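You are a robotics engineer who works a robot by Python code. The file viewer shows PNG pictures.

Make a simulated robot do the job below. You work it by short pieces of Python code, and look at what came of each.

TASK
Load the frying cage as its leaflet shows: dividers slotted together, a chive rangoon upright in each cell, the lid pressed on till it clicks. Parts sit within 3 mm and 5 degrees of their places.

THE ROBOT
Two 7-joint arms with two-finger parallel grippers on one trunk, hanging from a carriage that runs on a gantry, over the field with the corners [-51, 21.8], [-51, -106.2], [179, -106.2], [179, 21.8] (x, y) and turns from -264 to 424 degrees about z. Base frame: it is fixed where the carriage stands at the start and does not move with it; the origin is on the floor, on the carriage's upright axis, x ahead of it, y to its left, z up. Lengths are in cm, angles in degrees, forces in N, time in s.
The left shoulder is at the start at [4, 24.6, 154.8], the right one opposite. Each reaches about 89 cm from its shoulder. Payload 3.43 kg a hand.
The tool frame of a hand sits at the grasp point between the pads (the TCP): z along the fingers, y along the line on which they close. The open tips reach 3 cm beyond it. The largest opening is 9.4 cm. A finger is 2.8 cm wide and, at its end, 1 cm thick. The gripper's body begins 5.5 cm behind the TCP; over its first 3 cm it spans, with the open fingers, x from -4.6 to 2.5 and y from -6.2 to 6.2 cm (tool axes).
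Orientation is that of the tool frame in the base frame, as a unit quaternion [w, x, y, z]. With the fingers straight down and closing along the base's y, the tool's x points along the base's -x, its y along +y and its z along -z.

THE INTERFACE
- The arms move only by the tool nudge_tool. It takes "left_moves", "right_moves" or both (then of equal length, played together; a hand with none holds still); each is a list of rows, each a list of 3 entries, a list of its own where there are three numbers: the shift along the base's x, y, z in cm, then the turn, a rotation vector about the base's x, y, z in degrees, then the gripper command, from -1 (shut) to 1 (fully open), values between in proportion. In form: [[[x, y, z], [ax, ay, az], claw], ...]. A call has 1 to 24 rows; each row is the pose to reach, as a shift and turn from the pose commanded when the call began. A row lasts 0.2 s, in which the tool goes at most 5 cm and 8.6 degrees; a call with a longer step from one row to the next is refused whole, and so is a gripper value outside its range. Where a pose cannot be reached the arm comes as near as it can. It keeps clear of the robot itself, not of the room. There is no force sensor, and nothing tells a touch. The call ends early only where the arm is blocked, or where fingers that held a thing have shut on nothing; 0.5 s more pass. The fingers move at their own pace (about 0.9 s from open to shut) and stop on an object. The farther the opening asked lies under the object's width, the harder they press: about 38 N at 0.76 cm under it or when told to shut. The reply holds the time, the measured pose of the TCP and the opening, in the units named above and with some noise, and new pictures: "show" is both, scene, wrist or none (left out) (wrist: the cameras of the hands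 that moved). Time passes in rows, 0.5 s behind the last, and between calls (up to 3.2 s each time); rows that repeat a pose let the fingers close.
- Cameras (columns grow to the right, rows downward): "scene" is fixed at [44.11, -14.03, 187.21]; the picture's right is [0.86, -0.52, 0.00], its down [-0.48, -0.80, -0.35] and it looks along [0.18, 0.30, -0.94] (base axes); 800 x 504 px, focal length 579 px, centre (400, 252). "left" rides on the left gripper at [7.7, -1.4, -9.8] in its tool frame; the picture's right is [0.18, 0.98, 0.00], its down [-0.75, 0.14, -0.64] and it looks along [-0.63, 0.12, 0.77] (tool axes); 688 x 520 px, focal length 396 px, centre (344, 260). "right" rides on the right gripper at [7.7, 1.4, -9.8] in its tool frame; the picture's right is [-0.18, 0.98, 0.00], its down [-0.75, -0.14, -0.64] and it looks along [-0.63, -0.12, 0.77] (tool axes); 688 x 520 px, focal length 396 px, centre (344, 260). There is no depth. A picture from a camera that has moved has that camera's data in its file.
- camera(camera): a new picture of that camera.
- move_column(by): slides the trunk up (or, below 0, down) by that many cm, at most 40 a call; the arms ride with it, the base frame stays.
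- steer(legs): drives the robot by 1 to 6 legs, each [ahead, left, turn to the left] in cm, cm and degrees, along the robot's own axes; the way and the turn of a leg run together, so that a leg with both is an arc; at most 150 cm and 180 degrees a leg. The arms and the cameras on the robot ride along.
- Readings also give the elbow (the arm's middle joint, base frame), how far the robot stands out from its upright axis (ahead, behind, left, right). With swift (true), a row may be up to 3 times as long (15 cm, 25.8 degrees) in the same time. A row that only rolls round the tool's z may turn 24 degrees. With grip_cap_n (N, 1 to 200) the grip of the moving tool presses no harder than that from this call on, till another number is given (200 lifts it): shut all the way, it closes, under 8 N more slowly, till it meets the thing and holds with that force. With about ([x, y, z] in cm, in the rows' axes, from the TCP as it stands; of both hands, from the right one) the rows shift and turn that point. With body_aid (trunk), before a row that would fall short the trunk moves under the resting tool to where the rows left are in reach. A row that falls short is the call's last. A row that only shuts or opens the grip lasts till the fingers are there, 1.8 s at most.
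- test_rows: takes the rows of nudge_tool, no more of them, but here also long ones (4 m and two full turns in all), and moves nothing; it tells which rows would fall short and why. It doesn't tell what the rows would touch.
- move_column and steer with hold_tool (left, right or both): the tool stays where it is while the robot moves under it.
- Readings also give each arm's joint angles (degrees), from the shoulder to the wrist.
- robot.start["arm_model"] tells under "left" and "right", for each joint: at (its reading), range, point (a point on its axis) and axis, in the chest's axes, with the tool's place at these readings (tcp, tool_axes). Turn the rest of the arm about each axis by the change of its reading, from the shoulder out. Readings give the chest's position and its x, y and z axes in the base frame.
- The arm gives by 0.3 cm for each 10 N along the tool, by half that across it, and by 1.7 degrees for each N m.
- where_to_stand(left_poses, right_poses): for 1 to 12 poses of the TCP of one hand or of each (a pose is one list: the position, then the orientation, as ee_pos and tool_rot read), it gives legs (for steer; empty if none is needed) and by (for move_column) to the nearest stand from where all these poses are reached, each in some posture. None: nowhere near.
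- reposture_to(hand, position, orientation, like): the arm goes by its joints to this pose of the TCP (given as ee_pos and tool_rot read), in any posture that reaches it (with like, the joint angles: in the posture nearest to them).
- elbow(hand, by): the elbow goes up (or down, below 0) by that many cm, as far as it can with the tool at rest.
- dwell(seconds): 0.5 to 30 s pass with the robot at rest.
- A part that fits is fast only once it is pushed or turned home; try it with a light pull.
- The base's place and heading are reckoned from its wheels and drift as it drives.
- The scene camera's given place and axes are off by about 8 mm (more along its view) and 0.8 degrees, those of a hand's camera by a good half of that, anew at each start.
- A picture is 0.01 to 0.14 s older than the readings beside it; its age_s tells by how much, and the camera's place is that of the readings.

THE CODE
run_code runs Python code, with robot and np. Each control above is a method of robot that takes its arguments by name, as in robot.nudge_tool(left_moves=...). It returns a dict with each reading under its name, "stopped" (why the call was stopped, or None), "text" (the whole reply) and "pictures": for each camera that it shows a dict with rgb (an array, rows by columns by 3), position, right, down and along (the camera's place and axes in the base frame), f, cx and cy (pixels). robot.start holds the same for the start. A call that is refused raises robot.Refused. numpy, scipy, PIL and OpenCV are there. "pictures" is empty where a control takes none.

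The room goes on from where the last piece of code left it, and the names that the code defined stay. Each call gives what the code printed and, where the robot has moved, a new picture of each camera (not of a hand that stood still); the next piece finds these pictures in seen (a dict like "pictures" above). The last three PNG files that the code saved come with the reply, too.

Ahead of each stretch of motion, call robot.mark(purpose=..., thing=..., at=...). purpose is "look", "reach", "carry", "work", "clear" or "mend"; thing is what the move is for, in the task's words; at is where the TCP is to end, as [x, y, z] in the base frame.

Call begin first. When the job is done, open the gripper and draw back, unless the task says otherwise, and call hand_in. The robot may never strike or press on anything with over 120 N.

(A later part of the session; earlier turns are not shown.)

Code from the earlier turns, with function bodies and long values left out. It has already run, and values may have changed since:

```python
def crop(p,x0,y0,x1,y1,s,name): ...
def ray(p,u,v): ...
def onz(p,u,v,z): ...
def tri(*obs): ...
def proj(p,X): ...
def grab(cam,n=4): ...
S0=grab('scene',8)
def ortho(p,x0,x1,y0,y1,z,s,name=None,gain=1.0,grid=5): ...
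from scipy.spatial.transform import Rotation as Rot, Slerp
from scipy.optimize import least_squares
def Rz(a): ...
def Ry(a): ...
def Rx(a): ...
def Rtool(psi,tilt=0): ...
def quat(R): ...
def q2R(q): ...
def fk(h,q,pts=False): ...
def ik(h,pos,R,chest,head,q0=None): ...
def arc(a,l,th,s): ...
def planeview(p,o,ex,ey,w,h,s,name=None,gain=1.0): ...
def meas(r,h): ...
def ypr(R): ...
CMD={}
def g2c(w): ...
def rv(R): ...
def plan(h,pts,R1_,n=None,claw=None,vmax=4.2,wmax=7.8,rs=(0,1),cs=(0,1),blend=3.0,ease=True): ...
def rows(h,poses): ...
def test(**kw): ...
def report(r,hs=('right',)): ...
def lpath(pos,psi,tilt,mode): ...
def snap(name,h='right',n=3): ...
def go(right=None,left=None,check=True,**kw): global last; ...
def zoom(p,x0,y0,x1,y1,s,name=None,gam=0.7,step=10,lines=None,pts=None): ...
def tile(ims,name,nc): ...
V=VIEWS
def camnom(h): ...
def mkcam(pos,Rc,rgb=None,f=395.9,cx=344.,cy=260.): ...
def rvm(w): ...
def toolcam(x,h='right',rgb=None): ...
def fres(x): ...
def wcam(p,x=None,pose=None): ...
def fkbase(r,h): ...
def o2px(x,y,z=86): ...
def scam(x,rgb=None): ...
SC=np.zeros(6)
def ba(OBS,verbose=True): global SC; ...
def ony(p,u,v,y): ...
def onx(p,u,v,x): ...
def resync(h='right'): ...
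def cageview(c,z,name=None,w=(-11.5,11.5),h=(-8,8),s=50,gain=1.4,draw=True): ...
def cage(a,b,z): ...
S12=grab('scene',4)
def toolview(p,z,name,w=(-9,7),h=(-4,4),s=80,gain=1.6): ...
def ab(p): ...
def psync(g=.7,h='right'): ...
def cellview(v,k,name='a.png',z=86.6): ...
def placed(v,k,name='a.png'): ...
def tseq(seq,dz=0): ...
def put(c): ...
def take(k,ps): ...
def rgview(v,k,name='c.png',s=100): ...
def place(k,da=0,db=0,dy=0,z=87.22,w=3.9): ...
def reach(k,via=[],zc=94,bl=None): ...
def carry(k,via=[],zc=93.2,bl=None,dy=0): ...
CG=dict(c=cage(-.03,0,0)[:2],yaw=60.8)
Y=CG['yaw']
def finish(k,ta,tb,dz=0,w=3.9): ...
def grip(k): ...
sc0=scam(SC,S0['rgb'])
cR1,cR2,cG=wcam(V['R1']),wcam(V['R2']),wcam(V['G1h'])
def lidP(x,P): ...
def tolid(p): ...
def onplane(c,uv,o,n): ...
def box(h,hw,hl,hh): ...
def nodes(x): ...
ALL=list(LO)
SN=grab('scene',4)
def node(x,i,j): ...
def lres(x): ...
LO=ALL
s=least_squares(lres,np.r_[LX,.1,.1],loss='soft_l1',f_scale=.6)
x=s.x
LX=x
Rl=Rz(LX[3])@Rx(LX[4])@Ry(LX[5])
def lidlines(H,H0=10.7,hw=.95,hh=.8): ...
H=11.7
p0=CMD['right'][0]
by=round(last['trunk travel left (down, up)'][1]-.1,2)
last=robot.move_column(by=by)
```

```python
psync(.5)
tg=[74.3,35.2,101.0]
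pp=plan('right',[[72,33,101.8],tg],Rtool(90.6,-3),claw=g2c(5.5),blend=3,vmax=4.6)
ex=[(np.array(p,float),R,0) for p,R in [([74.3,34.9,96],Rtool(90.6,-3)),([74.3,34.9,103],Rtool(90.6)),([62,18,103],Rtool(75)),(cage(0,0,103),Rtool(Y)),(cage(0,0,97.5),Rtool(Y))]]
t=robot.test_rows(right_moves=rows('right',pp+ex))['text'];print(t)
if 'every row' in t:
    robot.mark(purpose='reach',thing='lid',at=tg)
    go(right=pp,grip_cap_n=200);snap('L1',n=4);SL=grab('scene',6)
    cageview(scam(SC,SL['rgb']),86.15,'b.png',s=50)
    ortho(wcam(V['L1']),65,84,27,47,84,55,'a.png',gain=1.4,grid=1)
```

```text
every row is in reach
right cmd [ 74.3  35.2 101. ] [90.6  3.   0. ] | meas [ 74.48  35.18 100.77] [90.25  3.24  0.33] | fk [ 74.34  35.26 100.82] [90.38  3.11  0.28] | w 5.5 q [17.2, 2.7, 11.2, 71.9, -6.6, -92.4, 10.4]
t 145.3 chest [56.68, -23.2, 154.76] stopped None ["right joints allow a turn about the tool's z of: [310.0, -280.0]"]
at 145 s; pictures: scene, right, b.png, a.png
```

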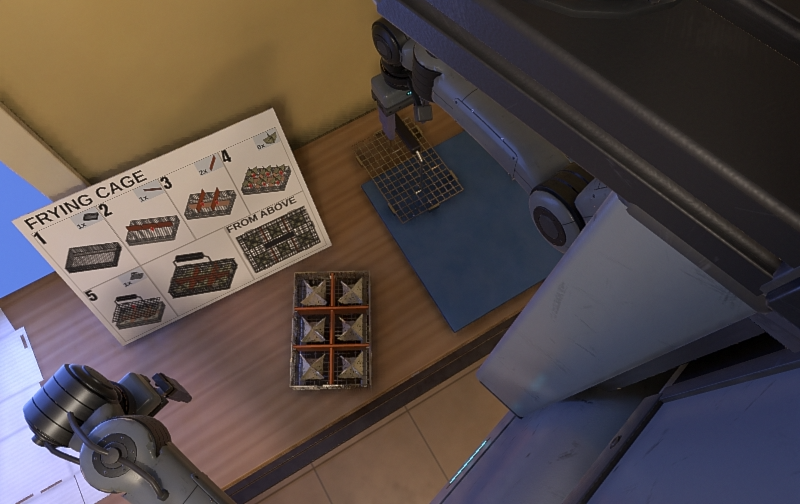

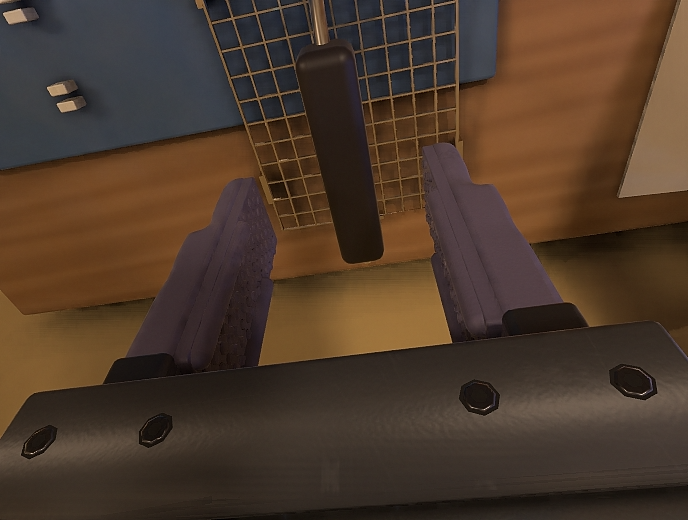

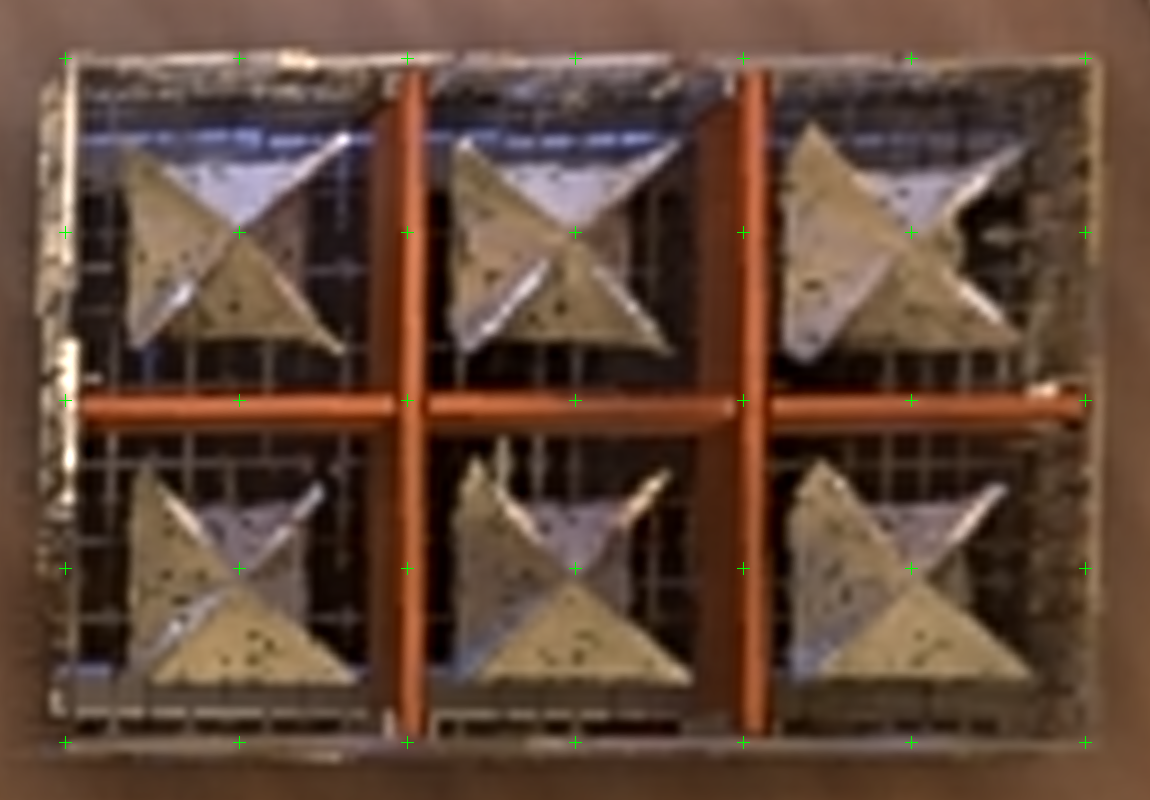

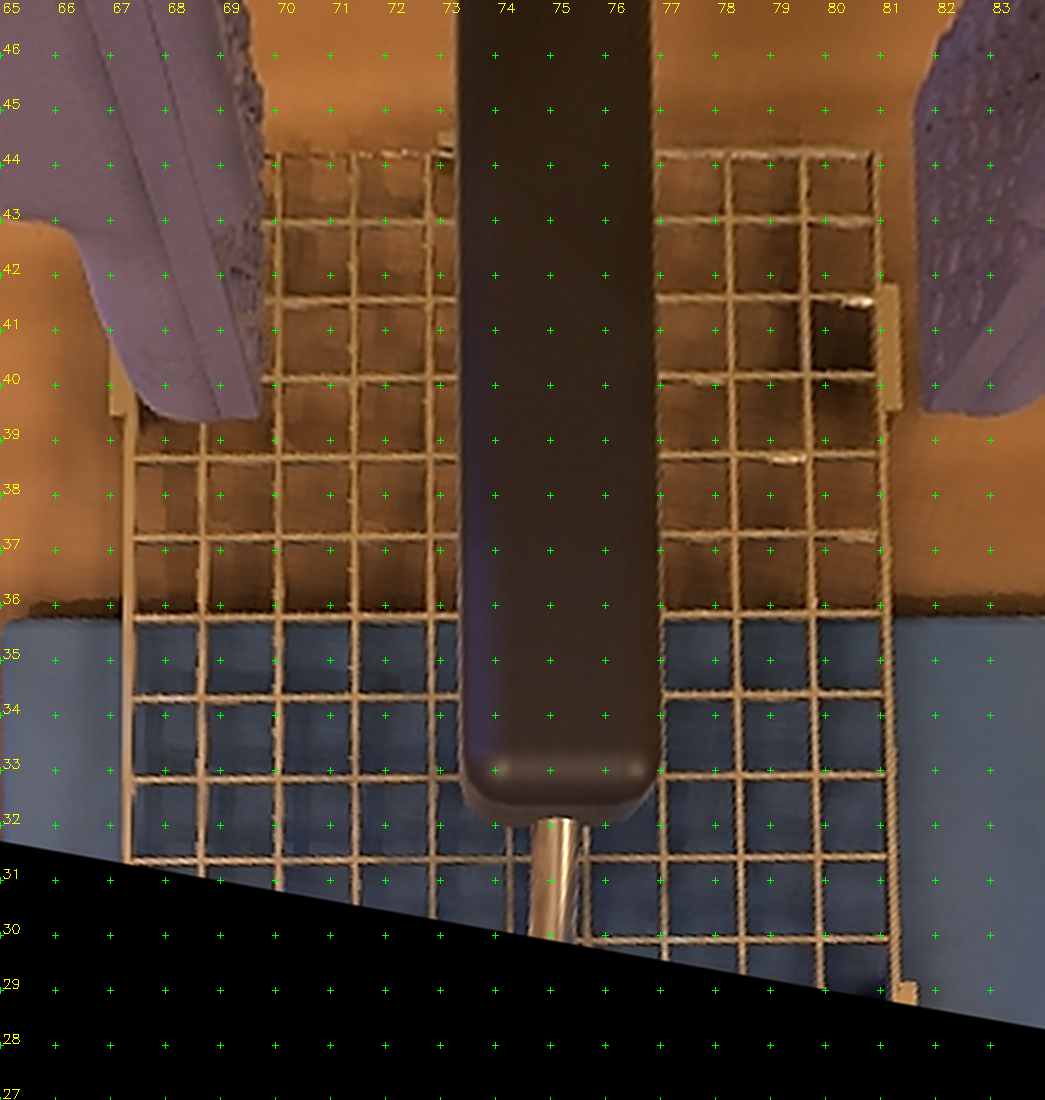

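```python
from scipy.ndimage import map_coordinates,gaussian_filter1d
def ridge(c,P,dirn,tan,span=.4,sig=.075,thr=6):
    t=np.linspace(-span-.25,span+.25,91);al=np.linspace(-.3,.3,7)
    X=P+t[:,None,None]*dirn+al[None,:,None]*tan;uv=proj(c,X)-.5
    H_,W_=c['rgb'].shape[:2]
    if uv[...,0].min()<0 or uv[...,1].min()<0 or uv[...,0].max()>W_-1 or uv[...,1].max()>H_-1: return None
    g=(c['rgb'][...,0]+c['rgb'][...,1])/2
    pr=np.median(map_coordinates(g,[uv[...,1],uv[...,0]],order=1),1);dt=t[1]-t[0]
    rs=-gaussian_filter1d(pr,sig/dt,order=2,mode='nearest')*(sig/dt)**2;m=np.abs(t)<span
    i=np.argmax(np.where(m,rs,-1e9))
    if rs[i]<thr or not(rs[i]>=rs[i-1] and rs[i]>=rs[i+1]): return None
    o=.5*(rs[i-1]-rs[i+1])/(rs[i-1]-2*rs[i]+rs[i+1]);return proj(c,P+(t[i]+o*dt)*dirn)
def lidobs(c,x,frame=False):
    R=Rz(x[3])@Rx(x[4])@Ry(x[5]);o=[]
    for i in (range(11) if frame else range(1,10)):
        for j in np.arange(.5,14):
            uv=ridge(c,lidP(x,node(x,i,j)),R[:,0],R[:,1])
            if uv is not None: o.append((0,i,uv))
    for j in (range(15) if frame else range(1,14)):
        for i in np.arange(.5,10):
            uv=ridge(c,lidP(x,node(x,i,j)),R[:,1],R[:,0])
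            if uv is not None: o.append((1,j,uv))
    return o
def lidres(c,x,o):
    R=Rz(x[3])@Rx(x[4])@Ry(x[5]);uv=np.array([q[2] for q in o]);ax=np.array([q[0] for q in o])
    d=c['along']+np.outer((uv[:,0]-c['cx'])/c['f'],c['right'])+np.outer((uv[:,1]-c['cy'])/c['f'],c['down'])
    Q=(c['position']+d*(((x[:3]-c['position'])@R[:,2])/(d@R[:,2]))[:,None]-x[:3])@R
    m=np.array([node(x,k,7)[0] if a==0 else node(x,5,k)[1] for a,k,_ in o]);return (Q[np.arange(len(o)),ax]-m)/.02
cL=wcam(V['L1'])
x=np.array([74.25,34.4,84.0,.6,-3,0,1.39,1.47,.12,.12])
cams=[cL,cR2,cG,cR1]
for it in range(3):
    O=[lidobs(c,x,True) for c in cams]
    def f(y):
        r=[]
        for k,(c,o) in enumerate(zip(cams,O)):
            cc=dict(c)
            if k: cc['position']=c['position']+y[7+3*k:10+3*k]
            r.append(lidres(cc,y[:10],o))
        return np.concatenate(r+[y[10:]/.05])
    s=least_squares(f,np.r_[x,np.zeros(9)],loss='cauchy');x=s.x[:10]
print([len(o) for o in O],s.x.round(3).tolist(),np.median(np.abs(s.fun))*.02,np.sqrt(np.diag(np.linalg.inv(s.jac.T@s.jac)))[:10],node(x,10,14))
LX=x.copy();Rl=Rz(LX[3])@Rx(LX[4])@Ry(LX[5])
H=11.5
tile([zoom(V['L1'],190,0,470,280,4,step=20,lines=[proj(cL,lidP(LX,L)) for L in lidlines(H,10.5)]),zoom(V['R2'],10,0,150,190,4,step=20,lines=[proj(cR2,lidP(LX,L)) for L in lidlines(H,10.5)])],'a.png',2);print(lidP(LX,[0,0,H]))
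```

```text
[140, 129, 69, 99] [74.233, 34.369, 83.899, 0.353, -3.259, -0.04, 1.397, 1.494, 0.044, 0.19, -0.081, -0.074, -0.046, 0.083, 0.059, 0.126, -0.003, -0.015, 0.018] 0.005583971054006209 [0.   0.01 0.06 0.03 0.08 0.08 0.   0.   0.01 0.01] [np.float64(6.940305545884465), np.float64(10.271420847486688), 0]
[74.22 35.02 95.38]
at 145 s; pictures: none, as the robot has not moved
```

View /workdir/runs/start0/a.png

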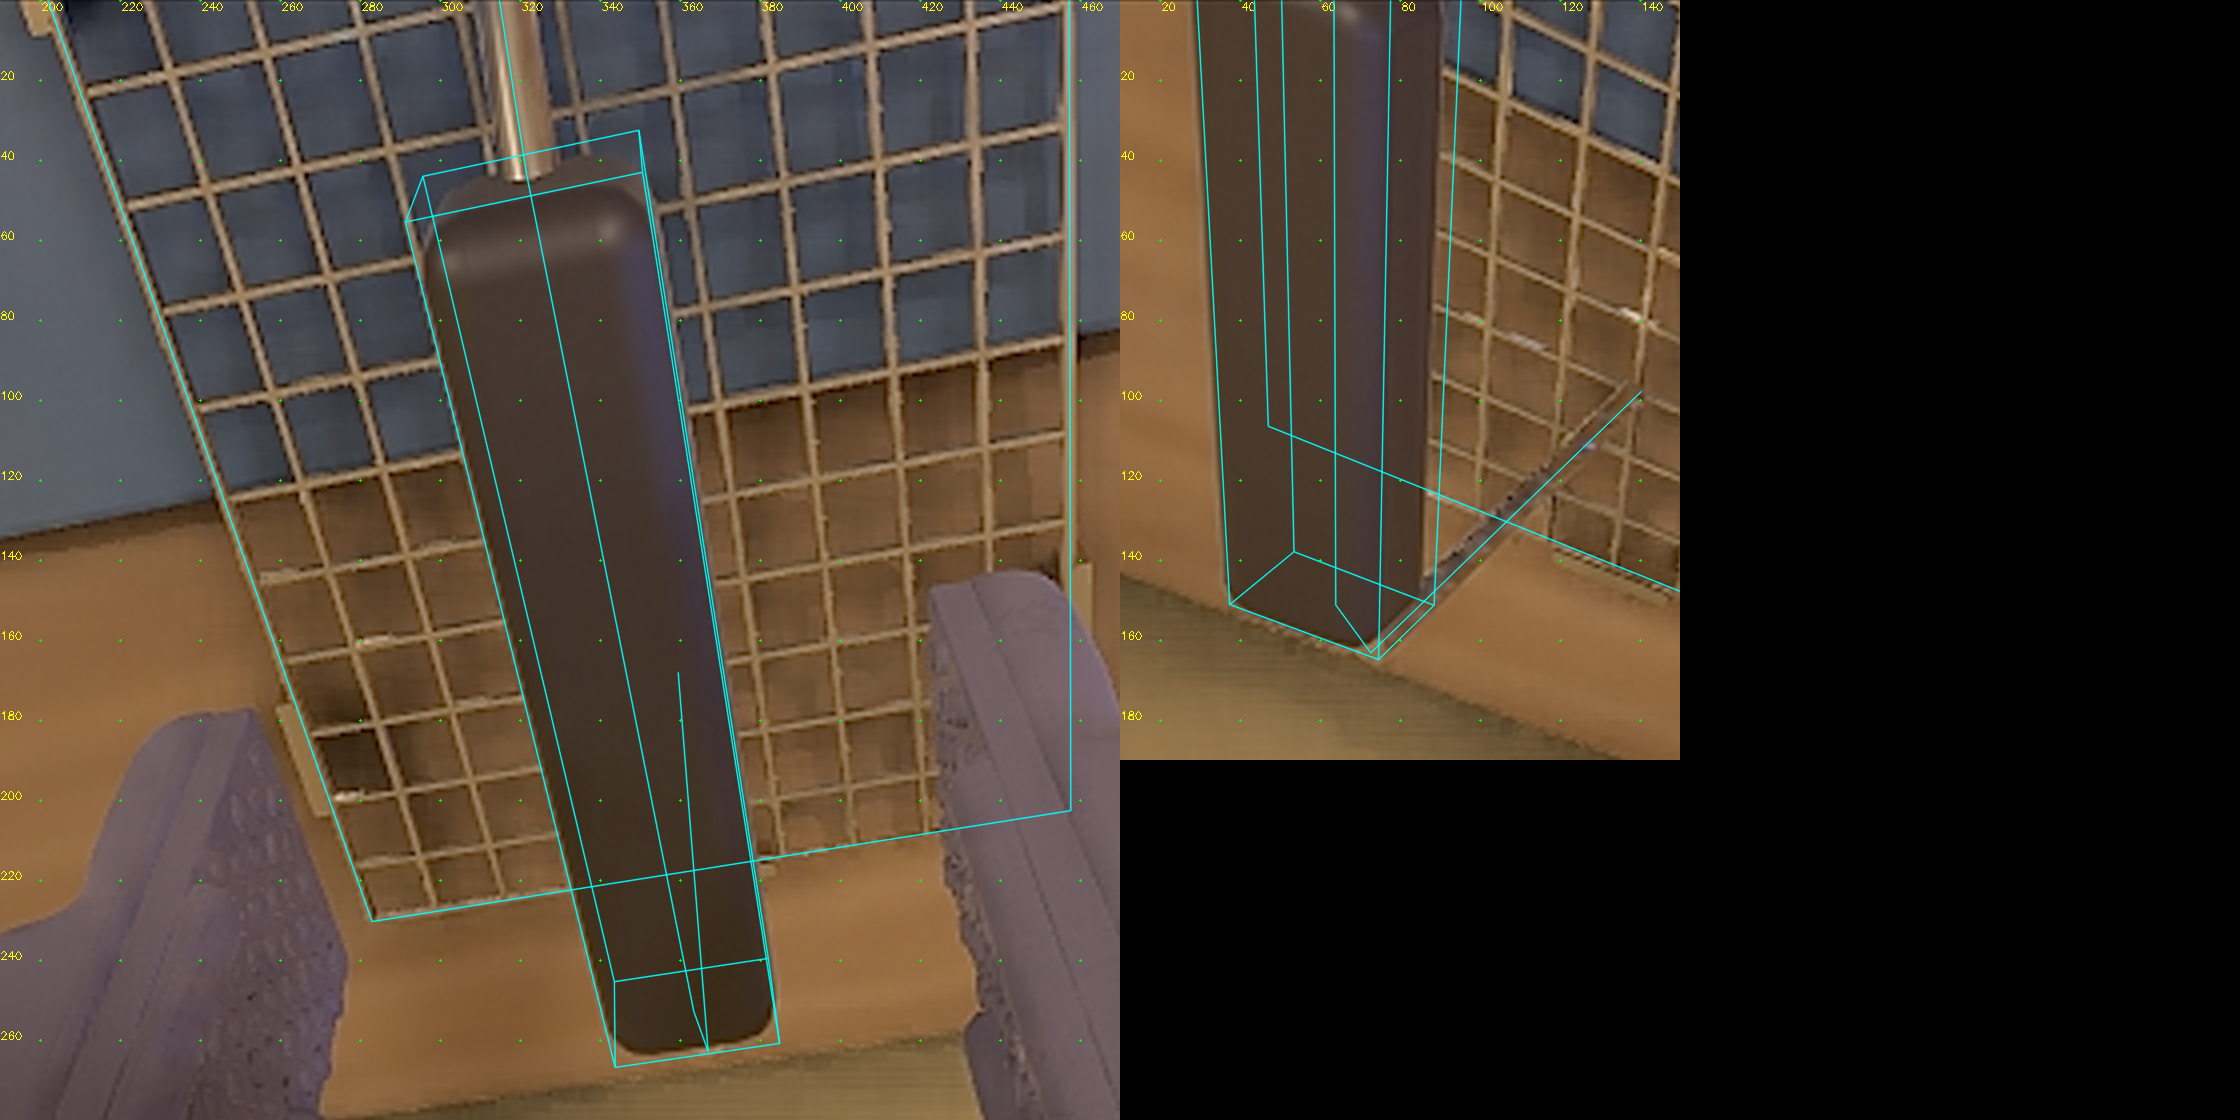

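```python
psync(.5)
tg=lidP(LX,[0,0,11.95])+[-.03,0,0]
robot.mark(purpose='reach',thing='lid',at=tg.tolist())
pp=plan('right',[tg],Rtool(90.35,-3.26),n=4,claw=g2c(3.2))
go(right=pp+[(pp[-1][0],pp[-1][1],-1)],grip_cap_n=200);snap('L2',n=4)
def fitlid(v,x0):
    c=wcam(V[v]);x=x0.copy()
    for it in range(3):
        o=lidobs(c,x,True);s=least_squares(lambda y:lidres(c,np.r_[y,x0[6:]],o),x[:6],loss='cauchy');x=np.r_[s.x,x0[6:]]
    t,R=V[v]['fk'];Rl_=Rz(x[3])@Rx(x[4])@Ry(x[5])
    print(len(o),'lid',x[:6],'res',np.median(np.abs(s.fun))*.02,'in tool',R.T@(x[:3]-t),rv(R.T@Rl_@Rtool(90)))
    return x,R.T@(x[:3]-t),R.T@Rl_
L2=fitlid('L2',LX)
```

```text
right cmd [74.19 35.05 95.83] [90.35  3.26 -0.  ] | meas [74.23 34.95 95.85] [90.25  3.24  0.33] | fk [74.17 34.96 95.81] [90.24  3.15  0.29] | w 2.41 q [18.3, 3.4, 10.0, 62.2, -5.8, -83.9, 10.6]
t 146.9 chest [56.69, -23.2, 154.76] stopped None ["right joints allow a turn about the tool's z of: [310.0, -330.0]"]
119 lid [74.18 34.29 83.9   0.25 -3.4  -0.17] res 0.004543429066681703 in tool [ 0.02 -0.07 11.92] [ 0.46  0.25 -0.01]
at 147 s; pictures: scene, right
```

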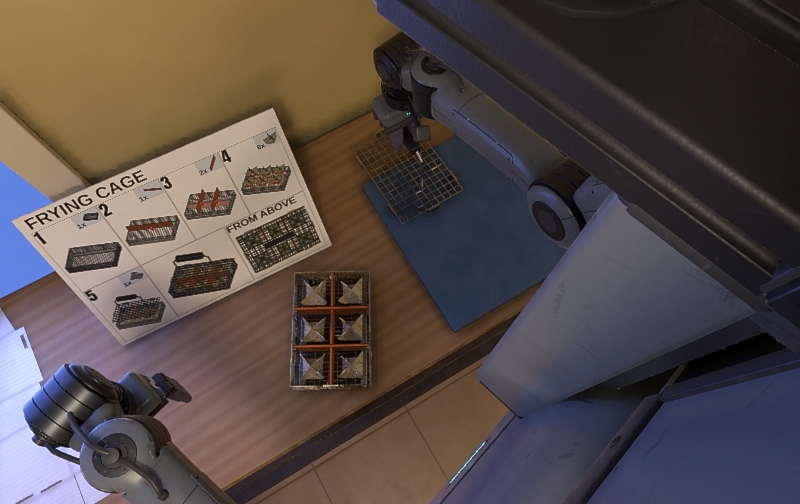

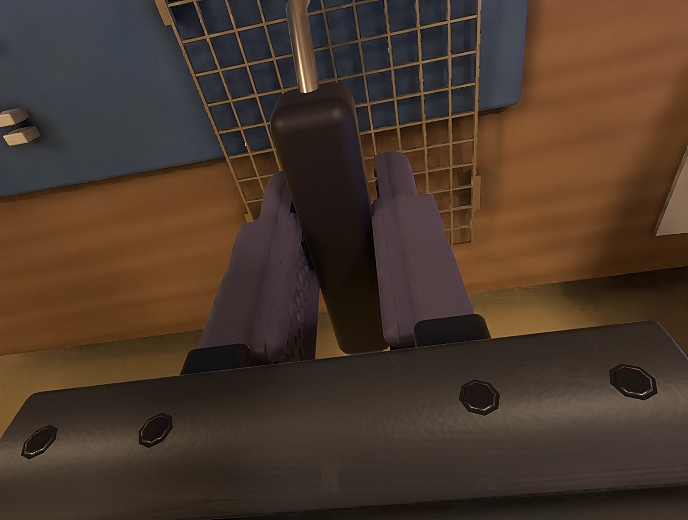

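```python
p0=CMD['right'][0];tg=cage(-.03,-.02,101.1)
pp=plan('right',[[p0[0],p0[1],102.3],[68,16.5,102.3],[tg[0],tg[1],102.3],tg],Rtool(CG['yaw']),blend=[(4,6),9,(5,1.1)],rs=(.06,.85),vmax=3.8)
m=[]
for p,R,_ in pp:
    for cx_,cy_ in [(-10.6,7.2),(-10.6,-7.2),(10.6,7.2),(0,7.2),(-5,7.2)]:
        q=p+R@[cx_,cy_,13.3];m.append(max(q[0]-54.8,27.7+(q[2]-82.4)/1.73-q[1]))
print(len(pp),min(m))
assert min(m)>2.5
robot.mark(purpose='carry',thing='lid',at=tg.tolist())
go(right=pp);snap('L3',n=4);SL3=grab('scene',4)
def lidguess(v,L):
    t,R=V[v]['fk'];e=Rot.from_matrix(R@L[2]).as_euler('ZXY',degrees=True);return np.r_[t+R@L[1],e,LX[6:]]
L3=fitlid('L3',lidguess('L3',L2));print(ab(L3[0][:3]))
cageview(wcam(V['L3']),86.8,'a.png',s=60,h=(-9,9),w=(-8,13));cageview(wcam(V['L3']),L3[0][2],'b.png',s=60,h=(-9,9),w=(-8,13));cageview(scam(SC,SL3['rgb']),86.8,'c.png',h=(-9,9),w=(-13,13));
```

```text
15 4.100189698314203
right cmd [ 45.8   12.53 101.1 ] [60.8  0.   0. ] | meas [ 45.71  12.46 101.31] [60.93 -0.1  -0.06] | fk [ 45.7   12.5  101.22] [60.81 -0.14 -0.19] | w 2.41 q [4.5, -2.4, -41.8, 88.3, 17.2, -93.6, 69.5]
t 150.4 chest [56.68, -23.2, 154.76] stopped None ["right joints allow a turn about the tool's z of: [130.0, -320.0]"]
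111 lid [ 45.8   12.47  89.29 -29.15   0.02  -0.7 ] res 0.008310192697014607 in tool [ 0.   -0.06 11.93] [ 0.51  0.13 -0.03]
[-0.07 -0.05]
at 150 s; pictures: scene, right, a.png, b.png, c.png
```

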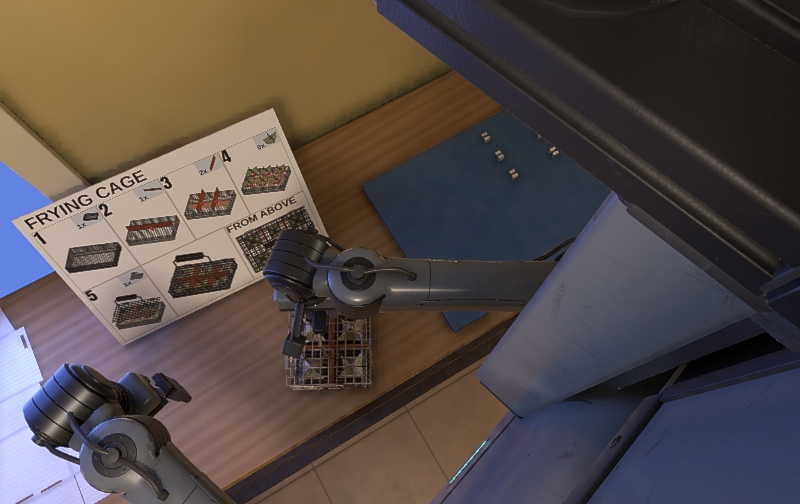

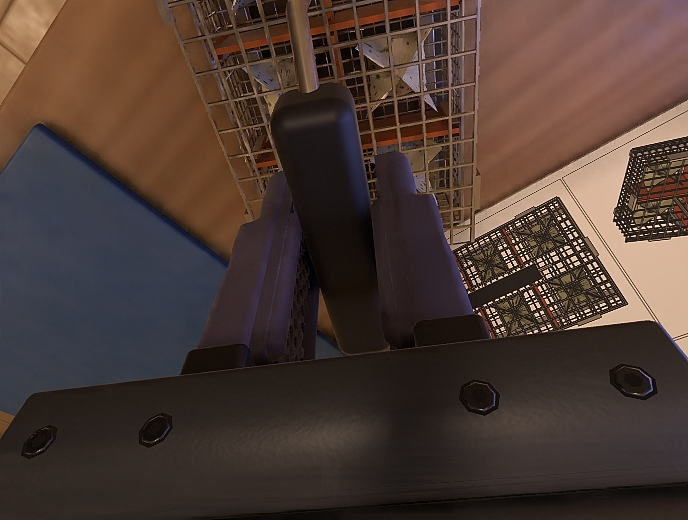

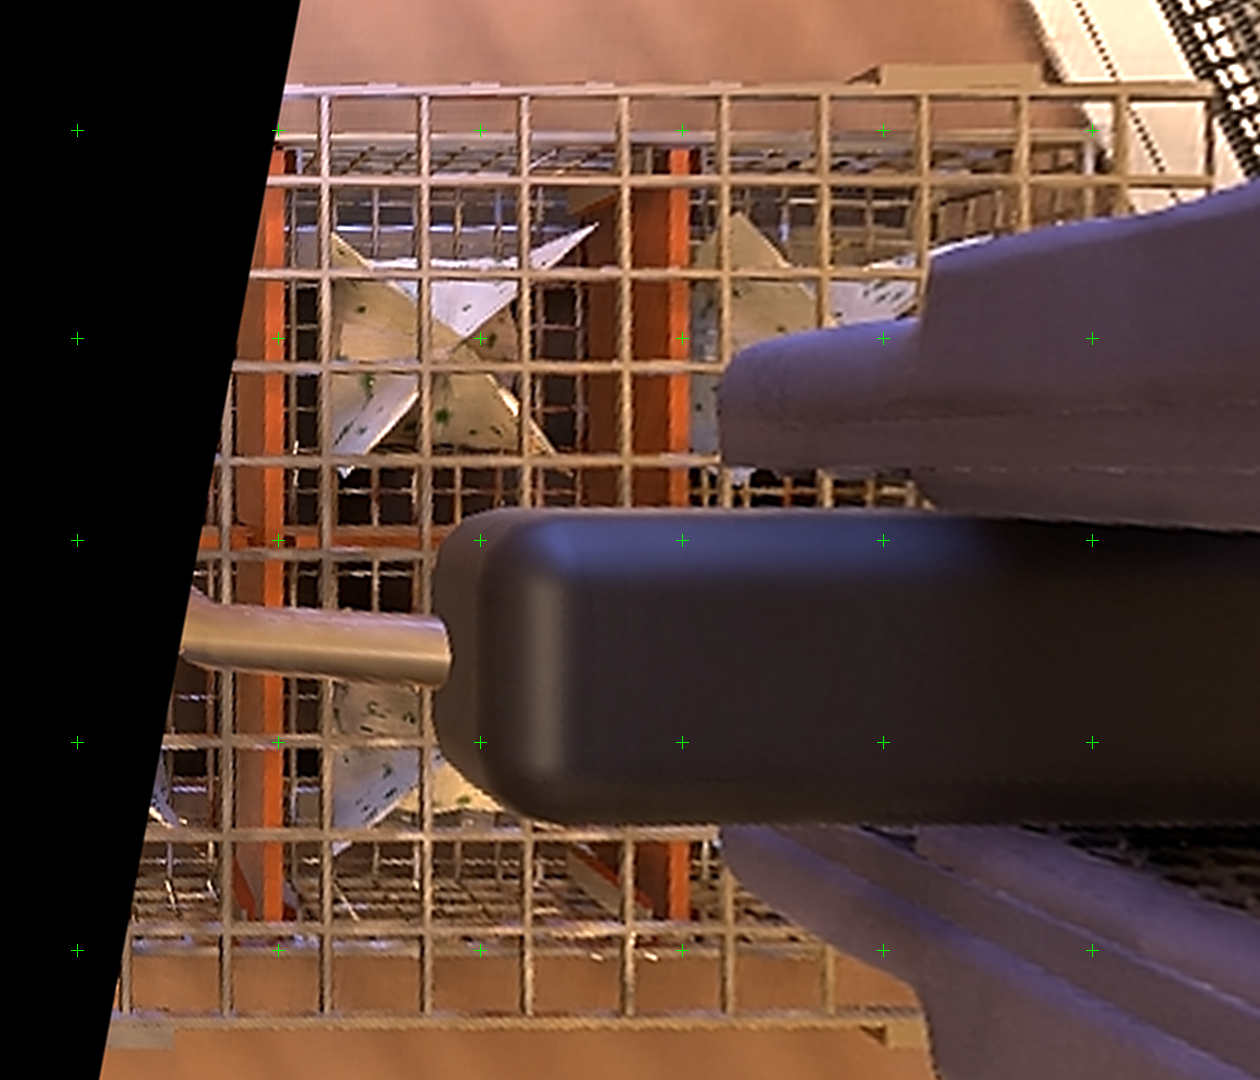

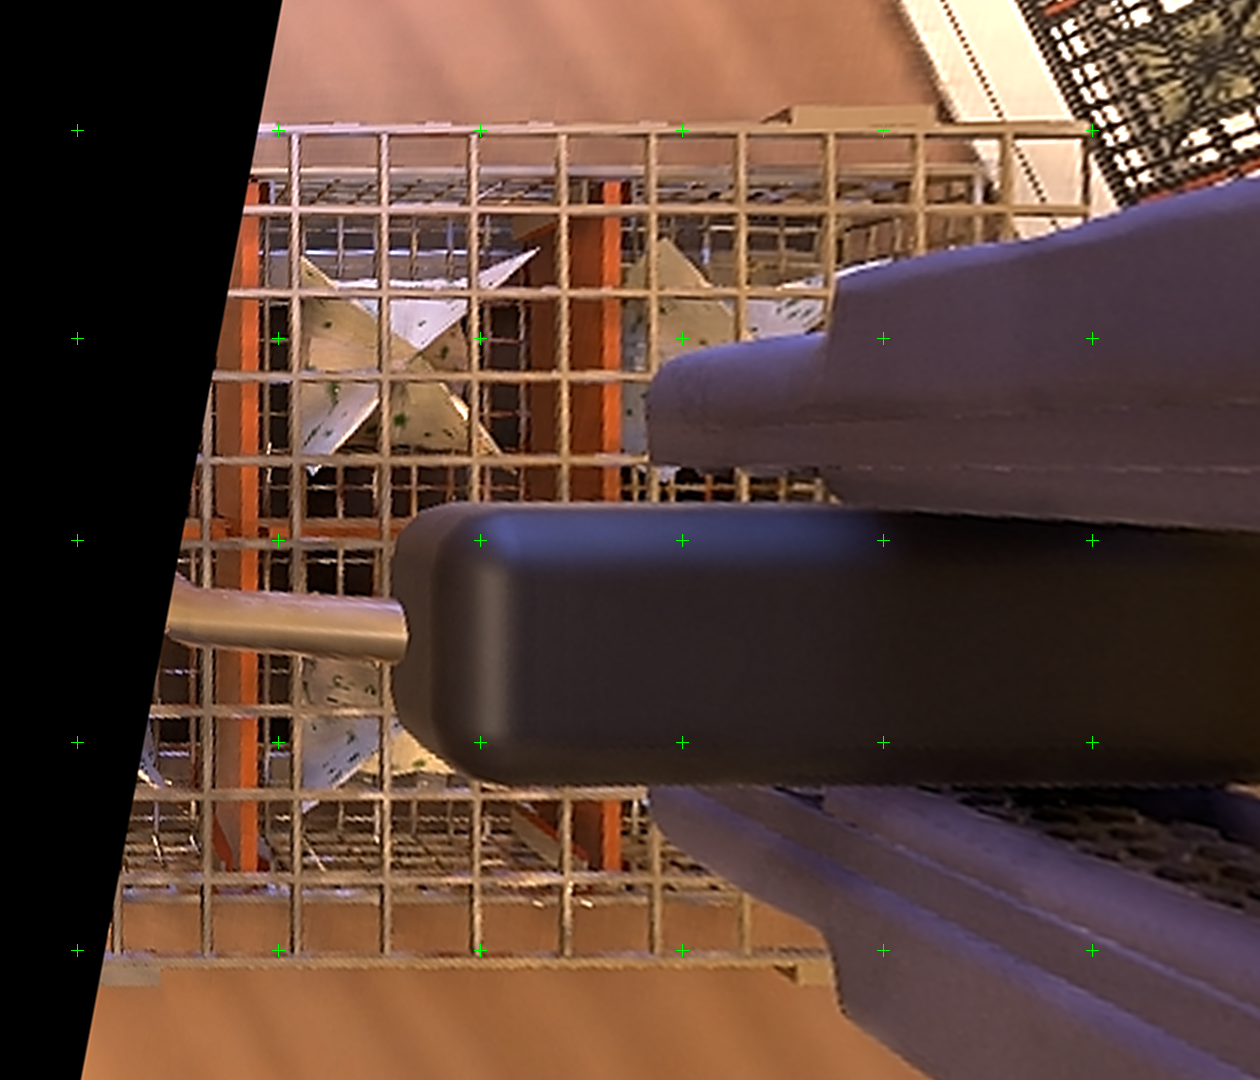

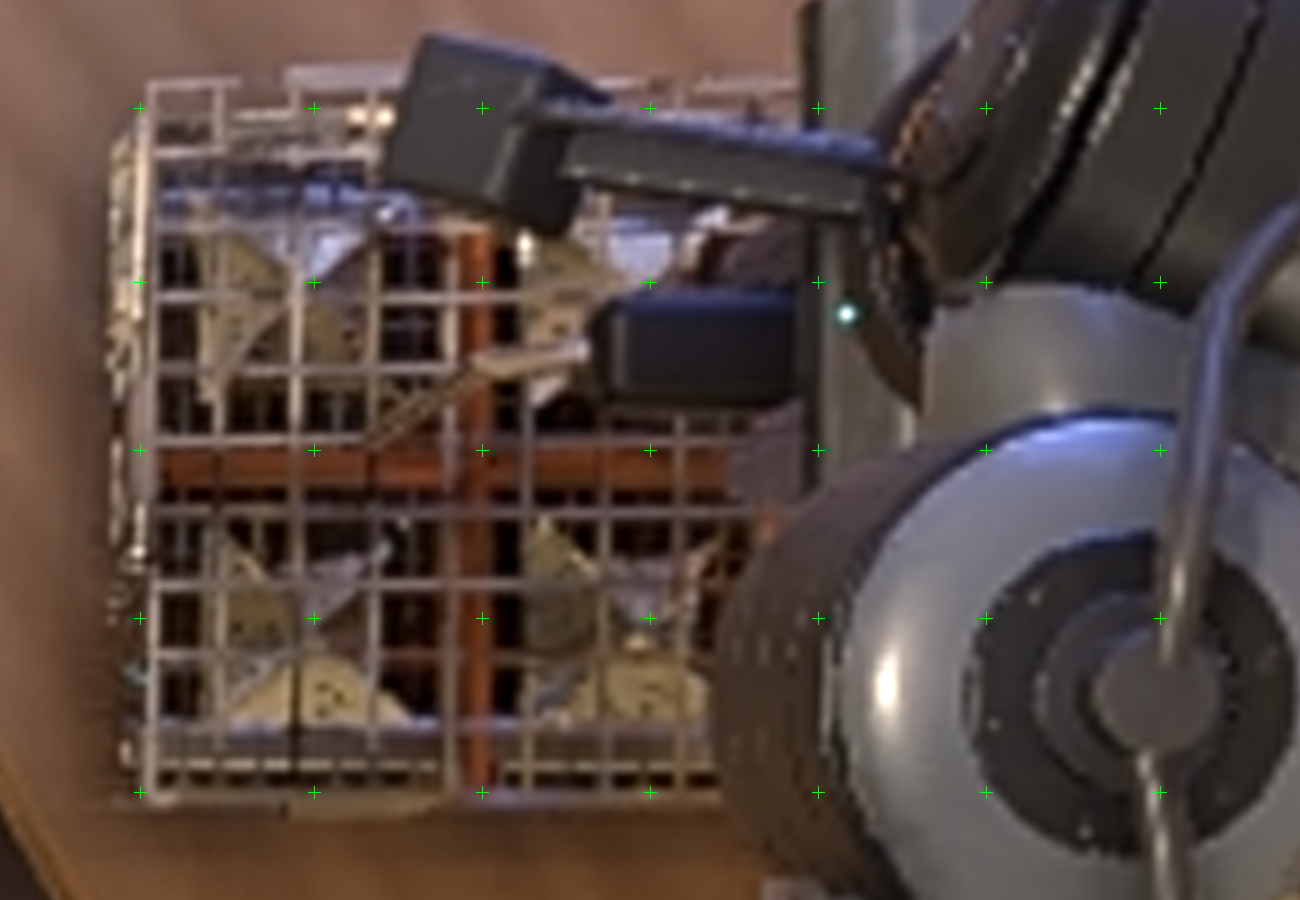

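```python
LX[6:]*=.991
L3=fitlid('L3',np.r_[L3[0][:6],LX[6:]]+np.r_[-.03,-.05,.19,np.zeros(7)]);print(ab(L3[0][:3]))
off=L3[1];Rin=rvm([.3,.05,0])
Rt=Rtool(CG['yaw'])@Rin.T
print(ypr(Rt),Rot.from_matrix(Rt@L3[2]).as_euler('ZXY',degrees=True))
psync(.6)
def lidtcp(a,b,z): return cage(a,b,z)-Rt@off
tg=lidtcp(-.01,-.05,88.6)
robot.mark(purpose='carry',thing='lid',at=tg.tolist())
go(right=plan('right',[tg],Rt,n=2));snap('L4',n=4)
L4=fitlid('L4',lidguess('L4',L3));print(ab(L4[0][:3]))
cageview(wcam(V['L4']),86.8,'a.png',s=60,h=(-9,9),w=(-8,13));
```

```text
111 lid [ 45.76  12.42  89.48 -29.15   0.02  -0.7 ] res 0.00812386294384737 in tool [ 0.07 -0.05 11.75] [ 0.52  0.13 -0.03]
[-0.14 -0.03]
[60.8  -0.05  0.3 ] [-29.17  -0.08  -0.22]
right cmd [ 45.88  12.57 100.35] [60.8  -0.05  0.3 ] | meas [ 45.98  12.43 100.4 ] [60.83 -0.23  0.4 ] | fk [ 45.97  12.55 100.39] [60.81 -0.16  0.44] | w 2.41 q [3.7, -2.4, -41.0, 87.7, 17.0, -91.7, 68.9]
t 151.2 chest [56.69, -23.21, 154.76] stopped None ["right joints allow a turn about the tool's z of: [110.0, -330.0]"]
115 lid [ 45.92  12.53  88.65 -29.1   -0.12   0.03] res 0.0075521837124252755 in tool [ 0.07 -0.05 11.74] [ 0.41  0.28 -0.09]
[ 0.04 -0.12]
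at 151 s; pictures: scene, right, a.png
```

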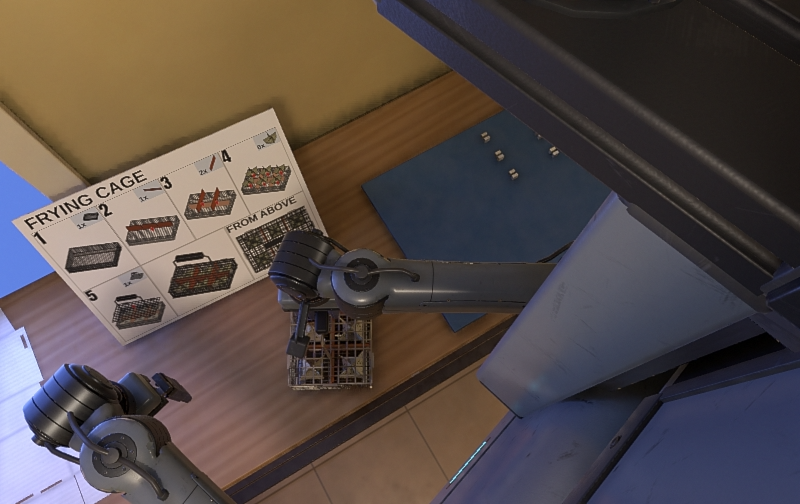

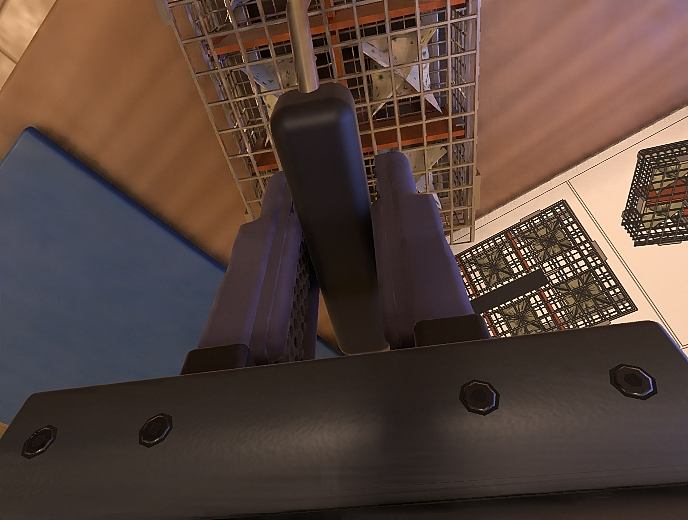

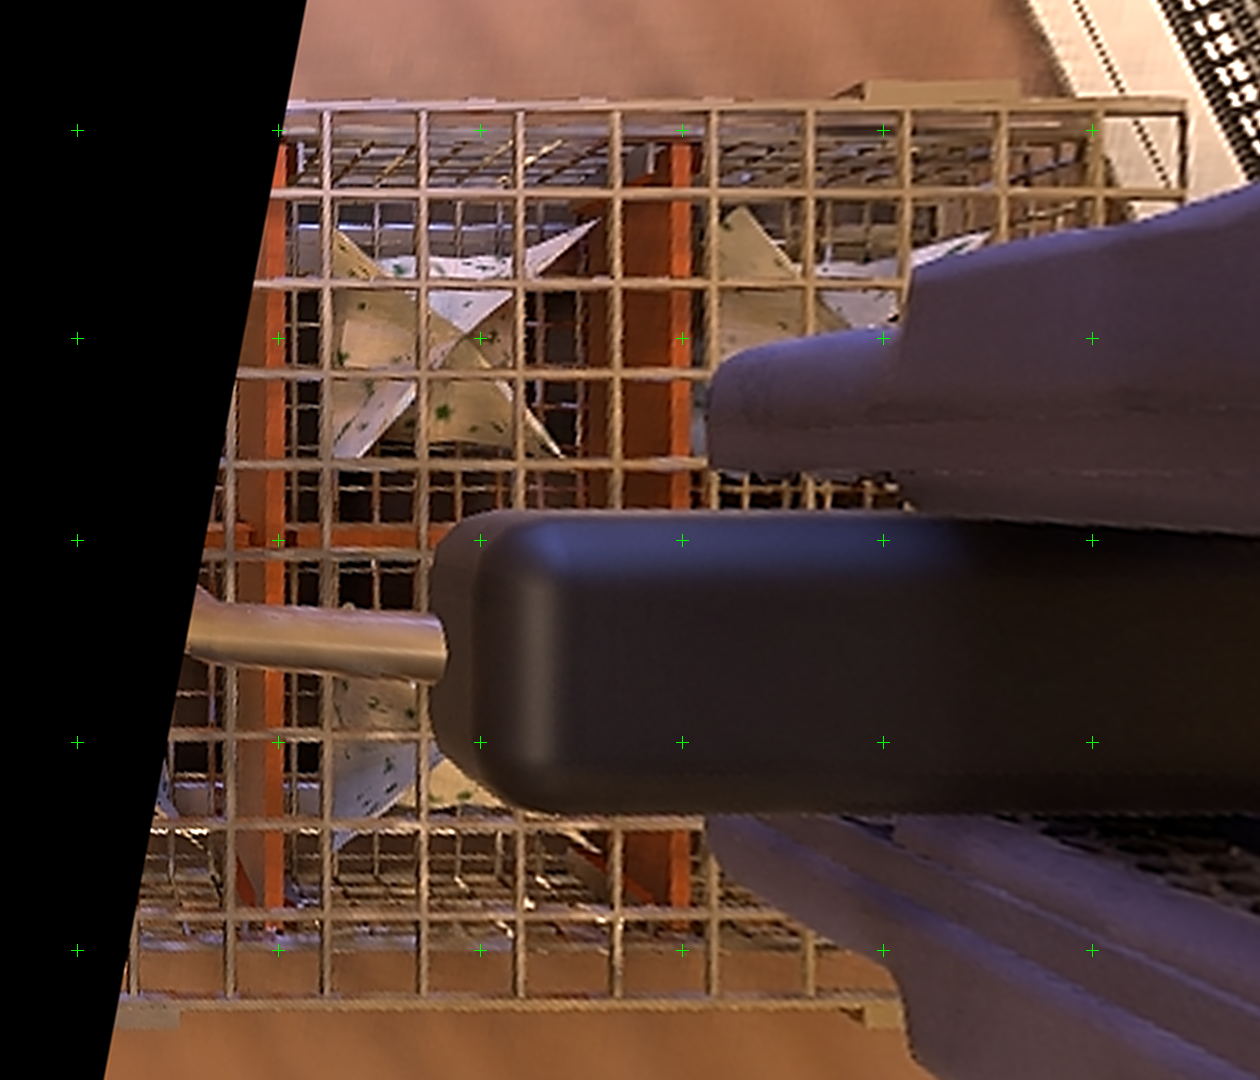

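```python
p0,R0_,_=CMD['right'];p1=p0+Rz(CG['yaw'])@[0,.11,-.1];p2=p1+[0,0,-1.85]
robot.mark(purpose='carry',thing='lid',at=p2.tolist())
go(right=[(p1,R0_,-1)]+[(p1+(p2-p1)*s,R0_,-1) for s in (.15,.4,.7,1)]);snap('L5',n=4)
L5=fitlid('L5',lidguess('L5',L4));print(ab(L5[0][:3]))
cageview(wcam(V['L5']),86.8,'a.png',s=60,h=(-9,9),w=(-8,13));SL5=grab('scene',4);cageview(scam(SC,SL5['rgb']),86.8,'c.png',h=(-9,9),w=(-13,13));
```

```text
right cmd [45.78 12.62 98.4 ] [60.8  -0.05  0.3 ] | meas [45.77 12.52 99.14] [60.77 -0.45  0.53] | fk [45.74 12.48 99.01] [60.84 -0.29  0.39] | w 2.41 q [3.7, -3.1, -40.8, 85.0, 16.9, -89.4, 68.8]
t 152.4 chest [56.69, -23.22, 154.8] stopped None ["right joints allow a turn about the tool's z of: [80.0, -360.0]"]
117 lid [ 45.74  12.47  87.28 -29.09  -0.04  -0.05] res 0.006924550220335668 in tool [ 0.06 -0.08 11.73] [ 0.44  0.32 -0.07]
[-0.11  0.01]
at 152 s; pictures: scene, right, a.png, c.png
```

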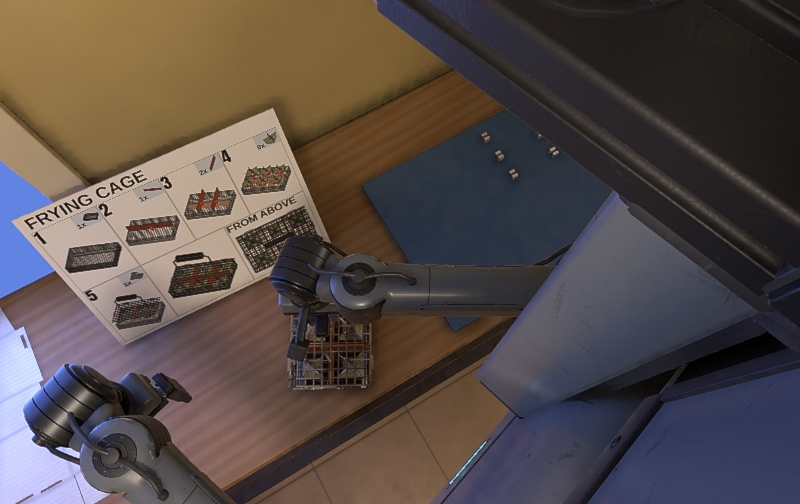

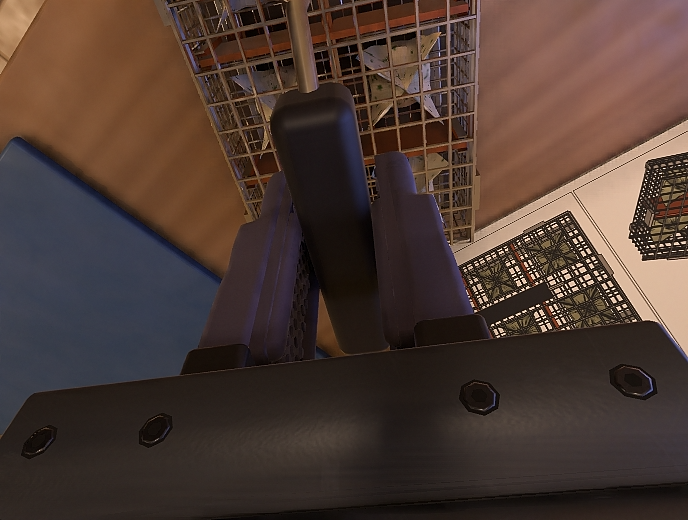

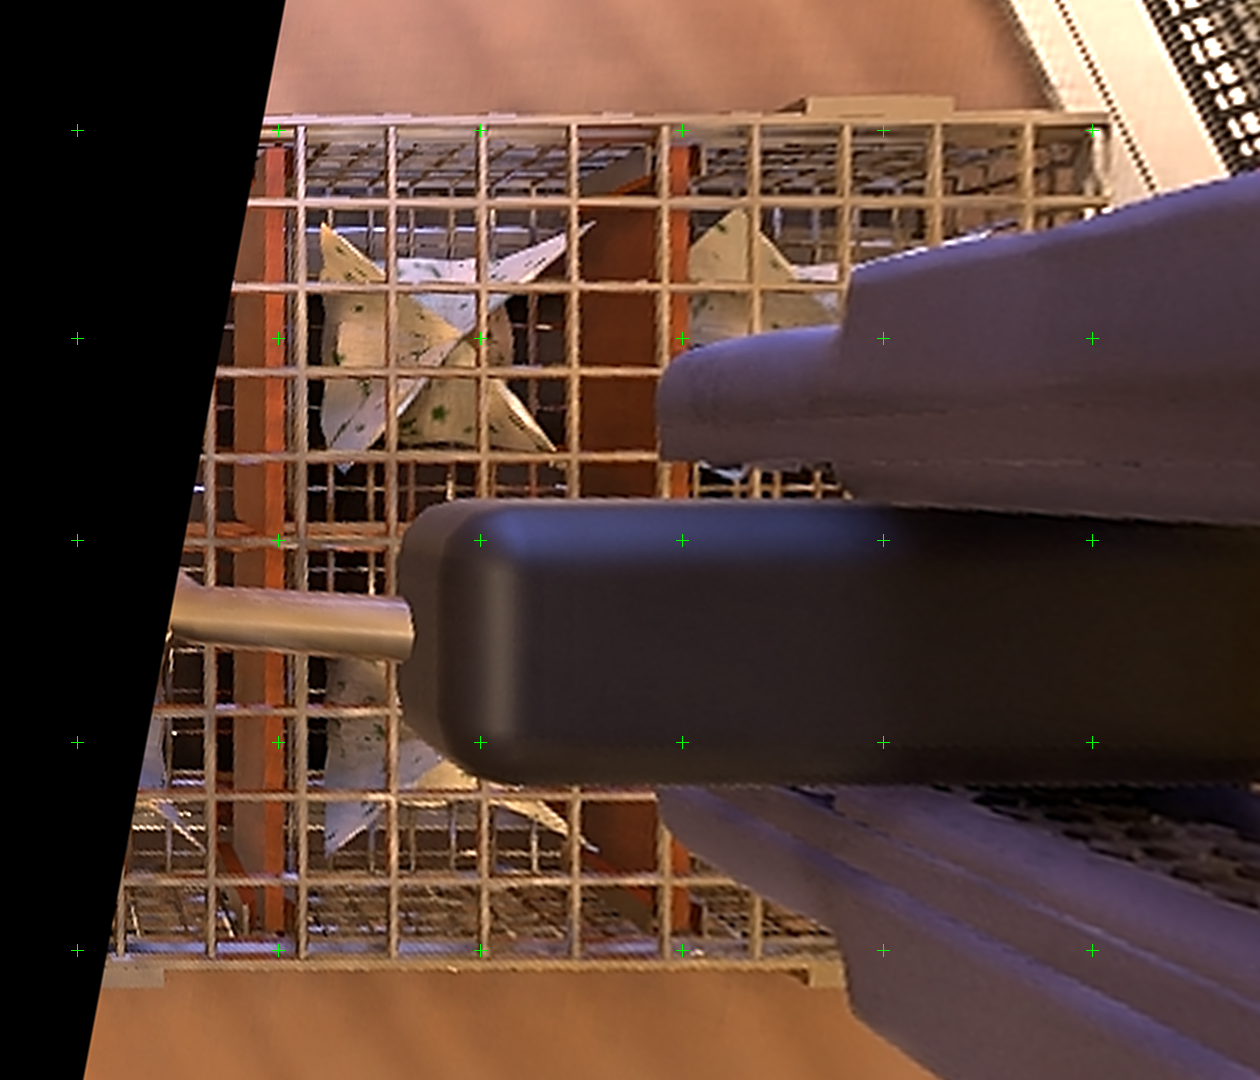

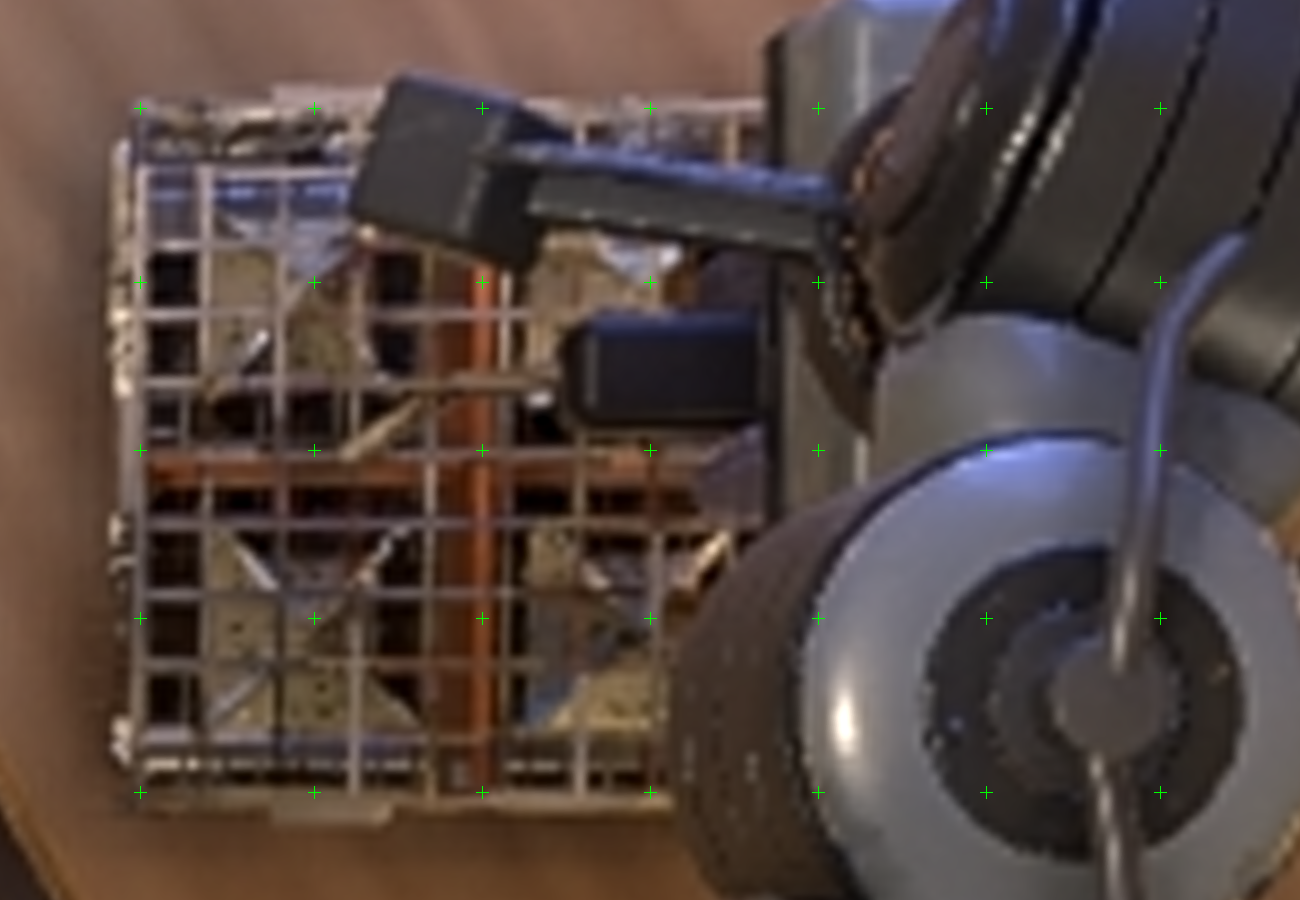

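```python
p0,R0_,_=CMD['right'];p2=p0+Rz(CG['yaw'])@[.06,0,-.75]
robot.mark(purpose='work',thing='lid',at=p2.tolist())
go(right=[(p0+(p2-p0)*s,R0_,-1) for s in (.4,.75,1)]);snap('L6',n=4)
L6=fitlid('L6',lidguess('L6',L5));print(ab(L6[0][:3]))
cageview(wcam(V['L6']),86.8,'a.png',s=60,h=(-9,9),w=(-8,13))
tile([zoom(V[k],420,100,500,260,7) for k in('L5','L6')],'b.png',2)
```

```text
right cmd [45.81 12.68 97.65] [60.8  -0.05  0.3 ] | meas [45.71 12.52 98.71] [60.83 -0.03  0.51] | fk [45.76 12.61 98.77] [60.76 -0.1   0.5 ] | w 2.41 q [3.6, -3.4, -40.2, 84.5, 16.8, -88.9, 68.4]
t 153.5 chest [56.71, -23.2, 154.77] stopped None ["right joints allow a turn about the tool's z of: [70.0, -360.0]"]
116 lid [ 45.73  12.57  87.31 -29.15   0.09  -0.08] res 0.006983795576583796 in tool [ 0.07 -0.1  11.46] [ 0.58  0.01 -0.09]
[-0.03  0.06]
at 153 s; pictures: scene, a.png, b.png
```

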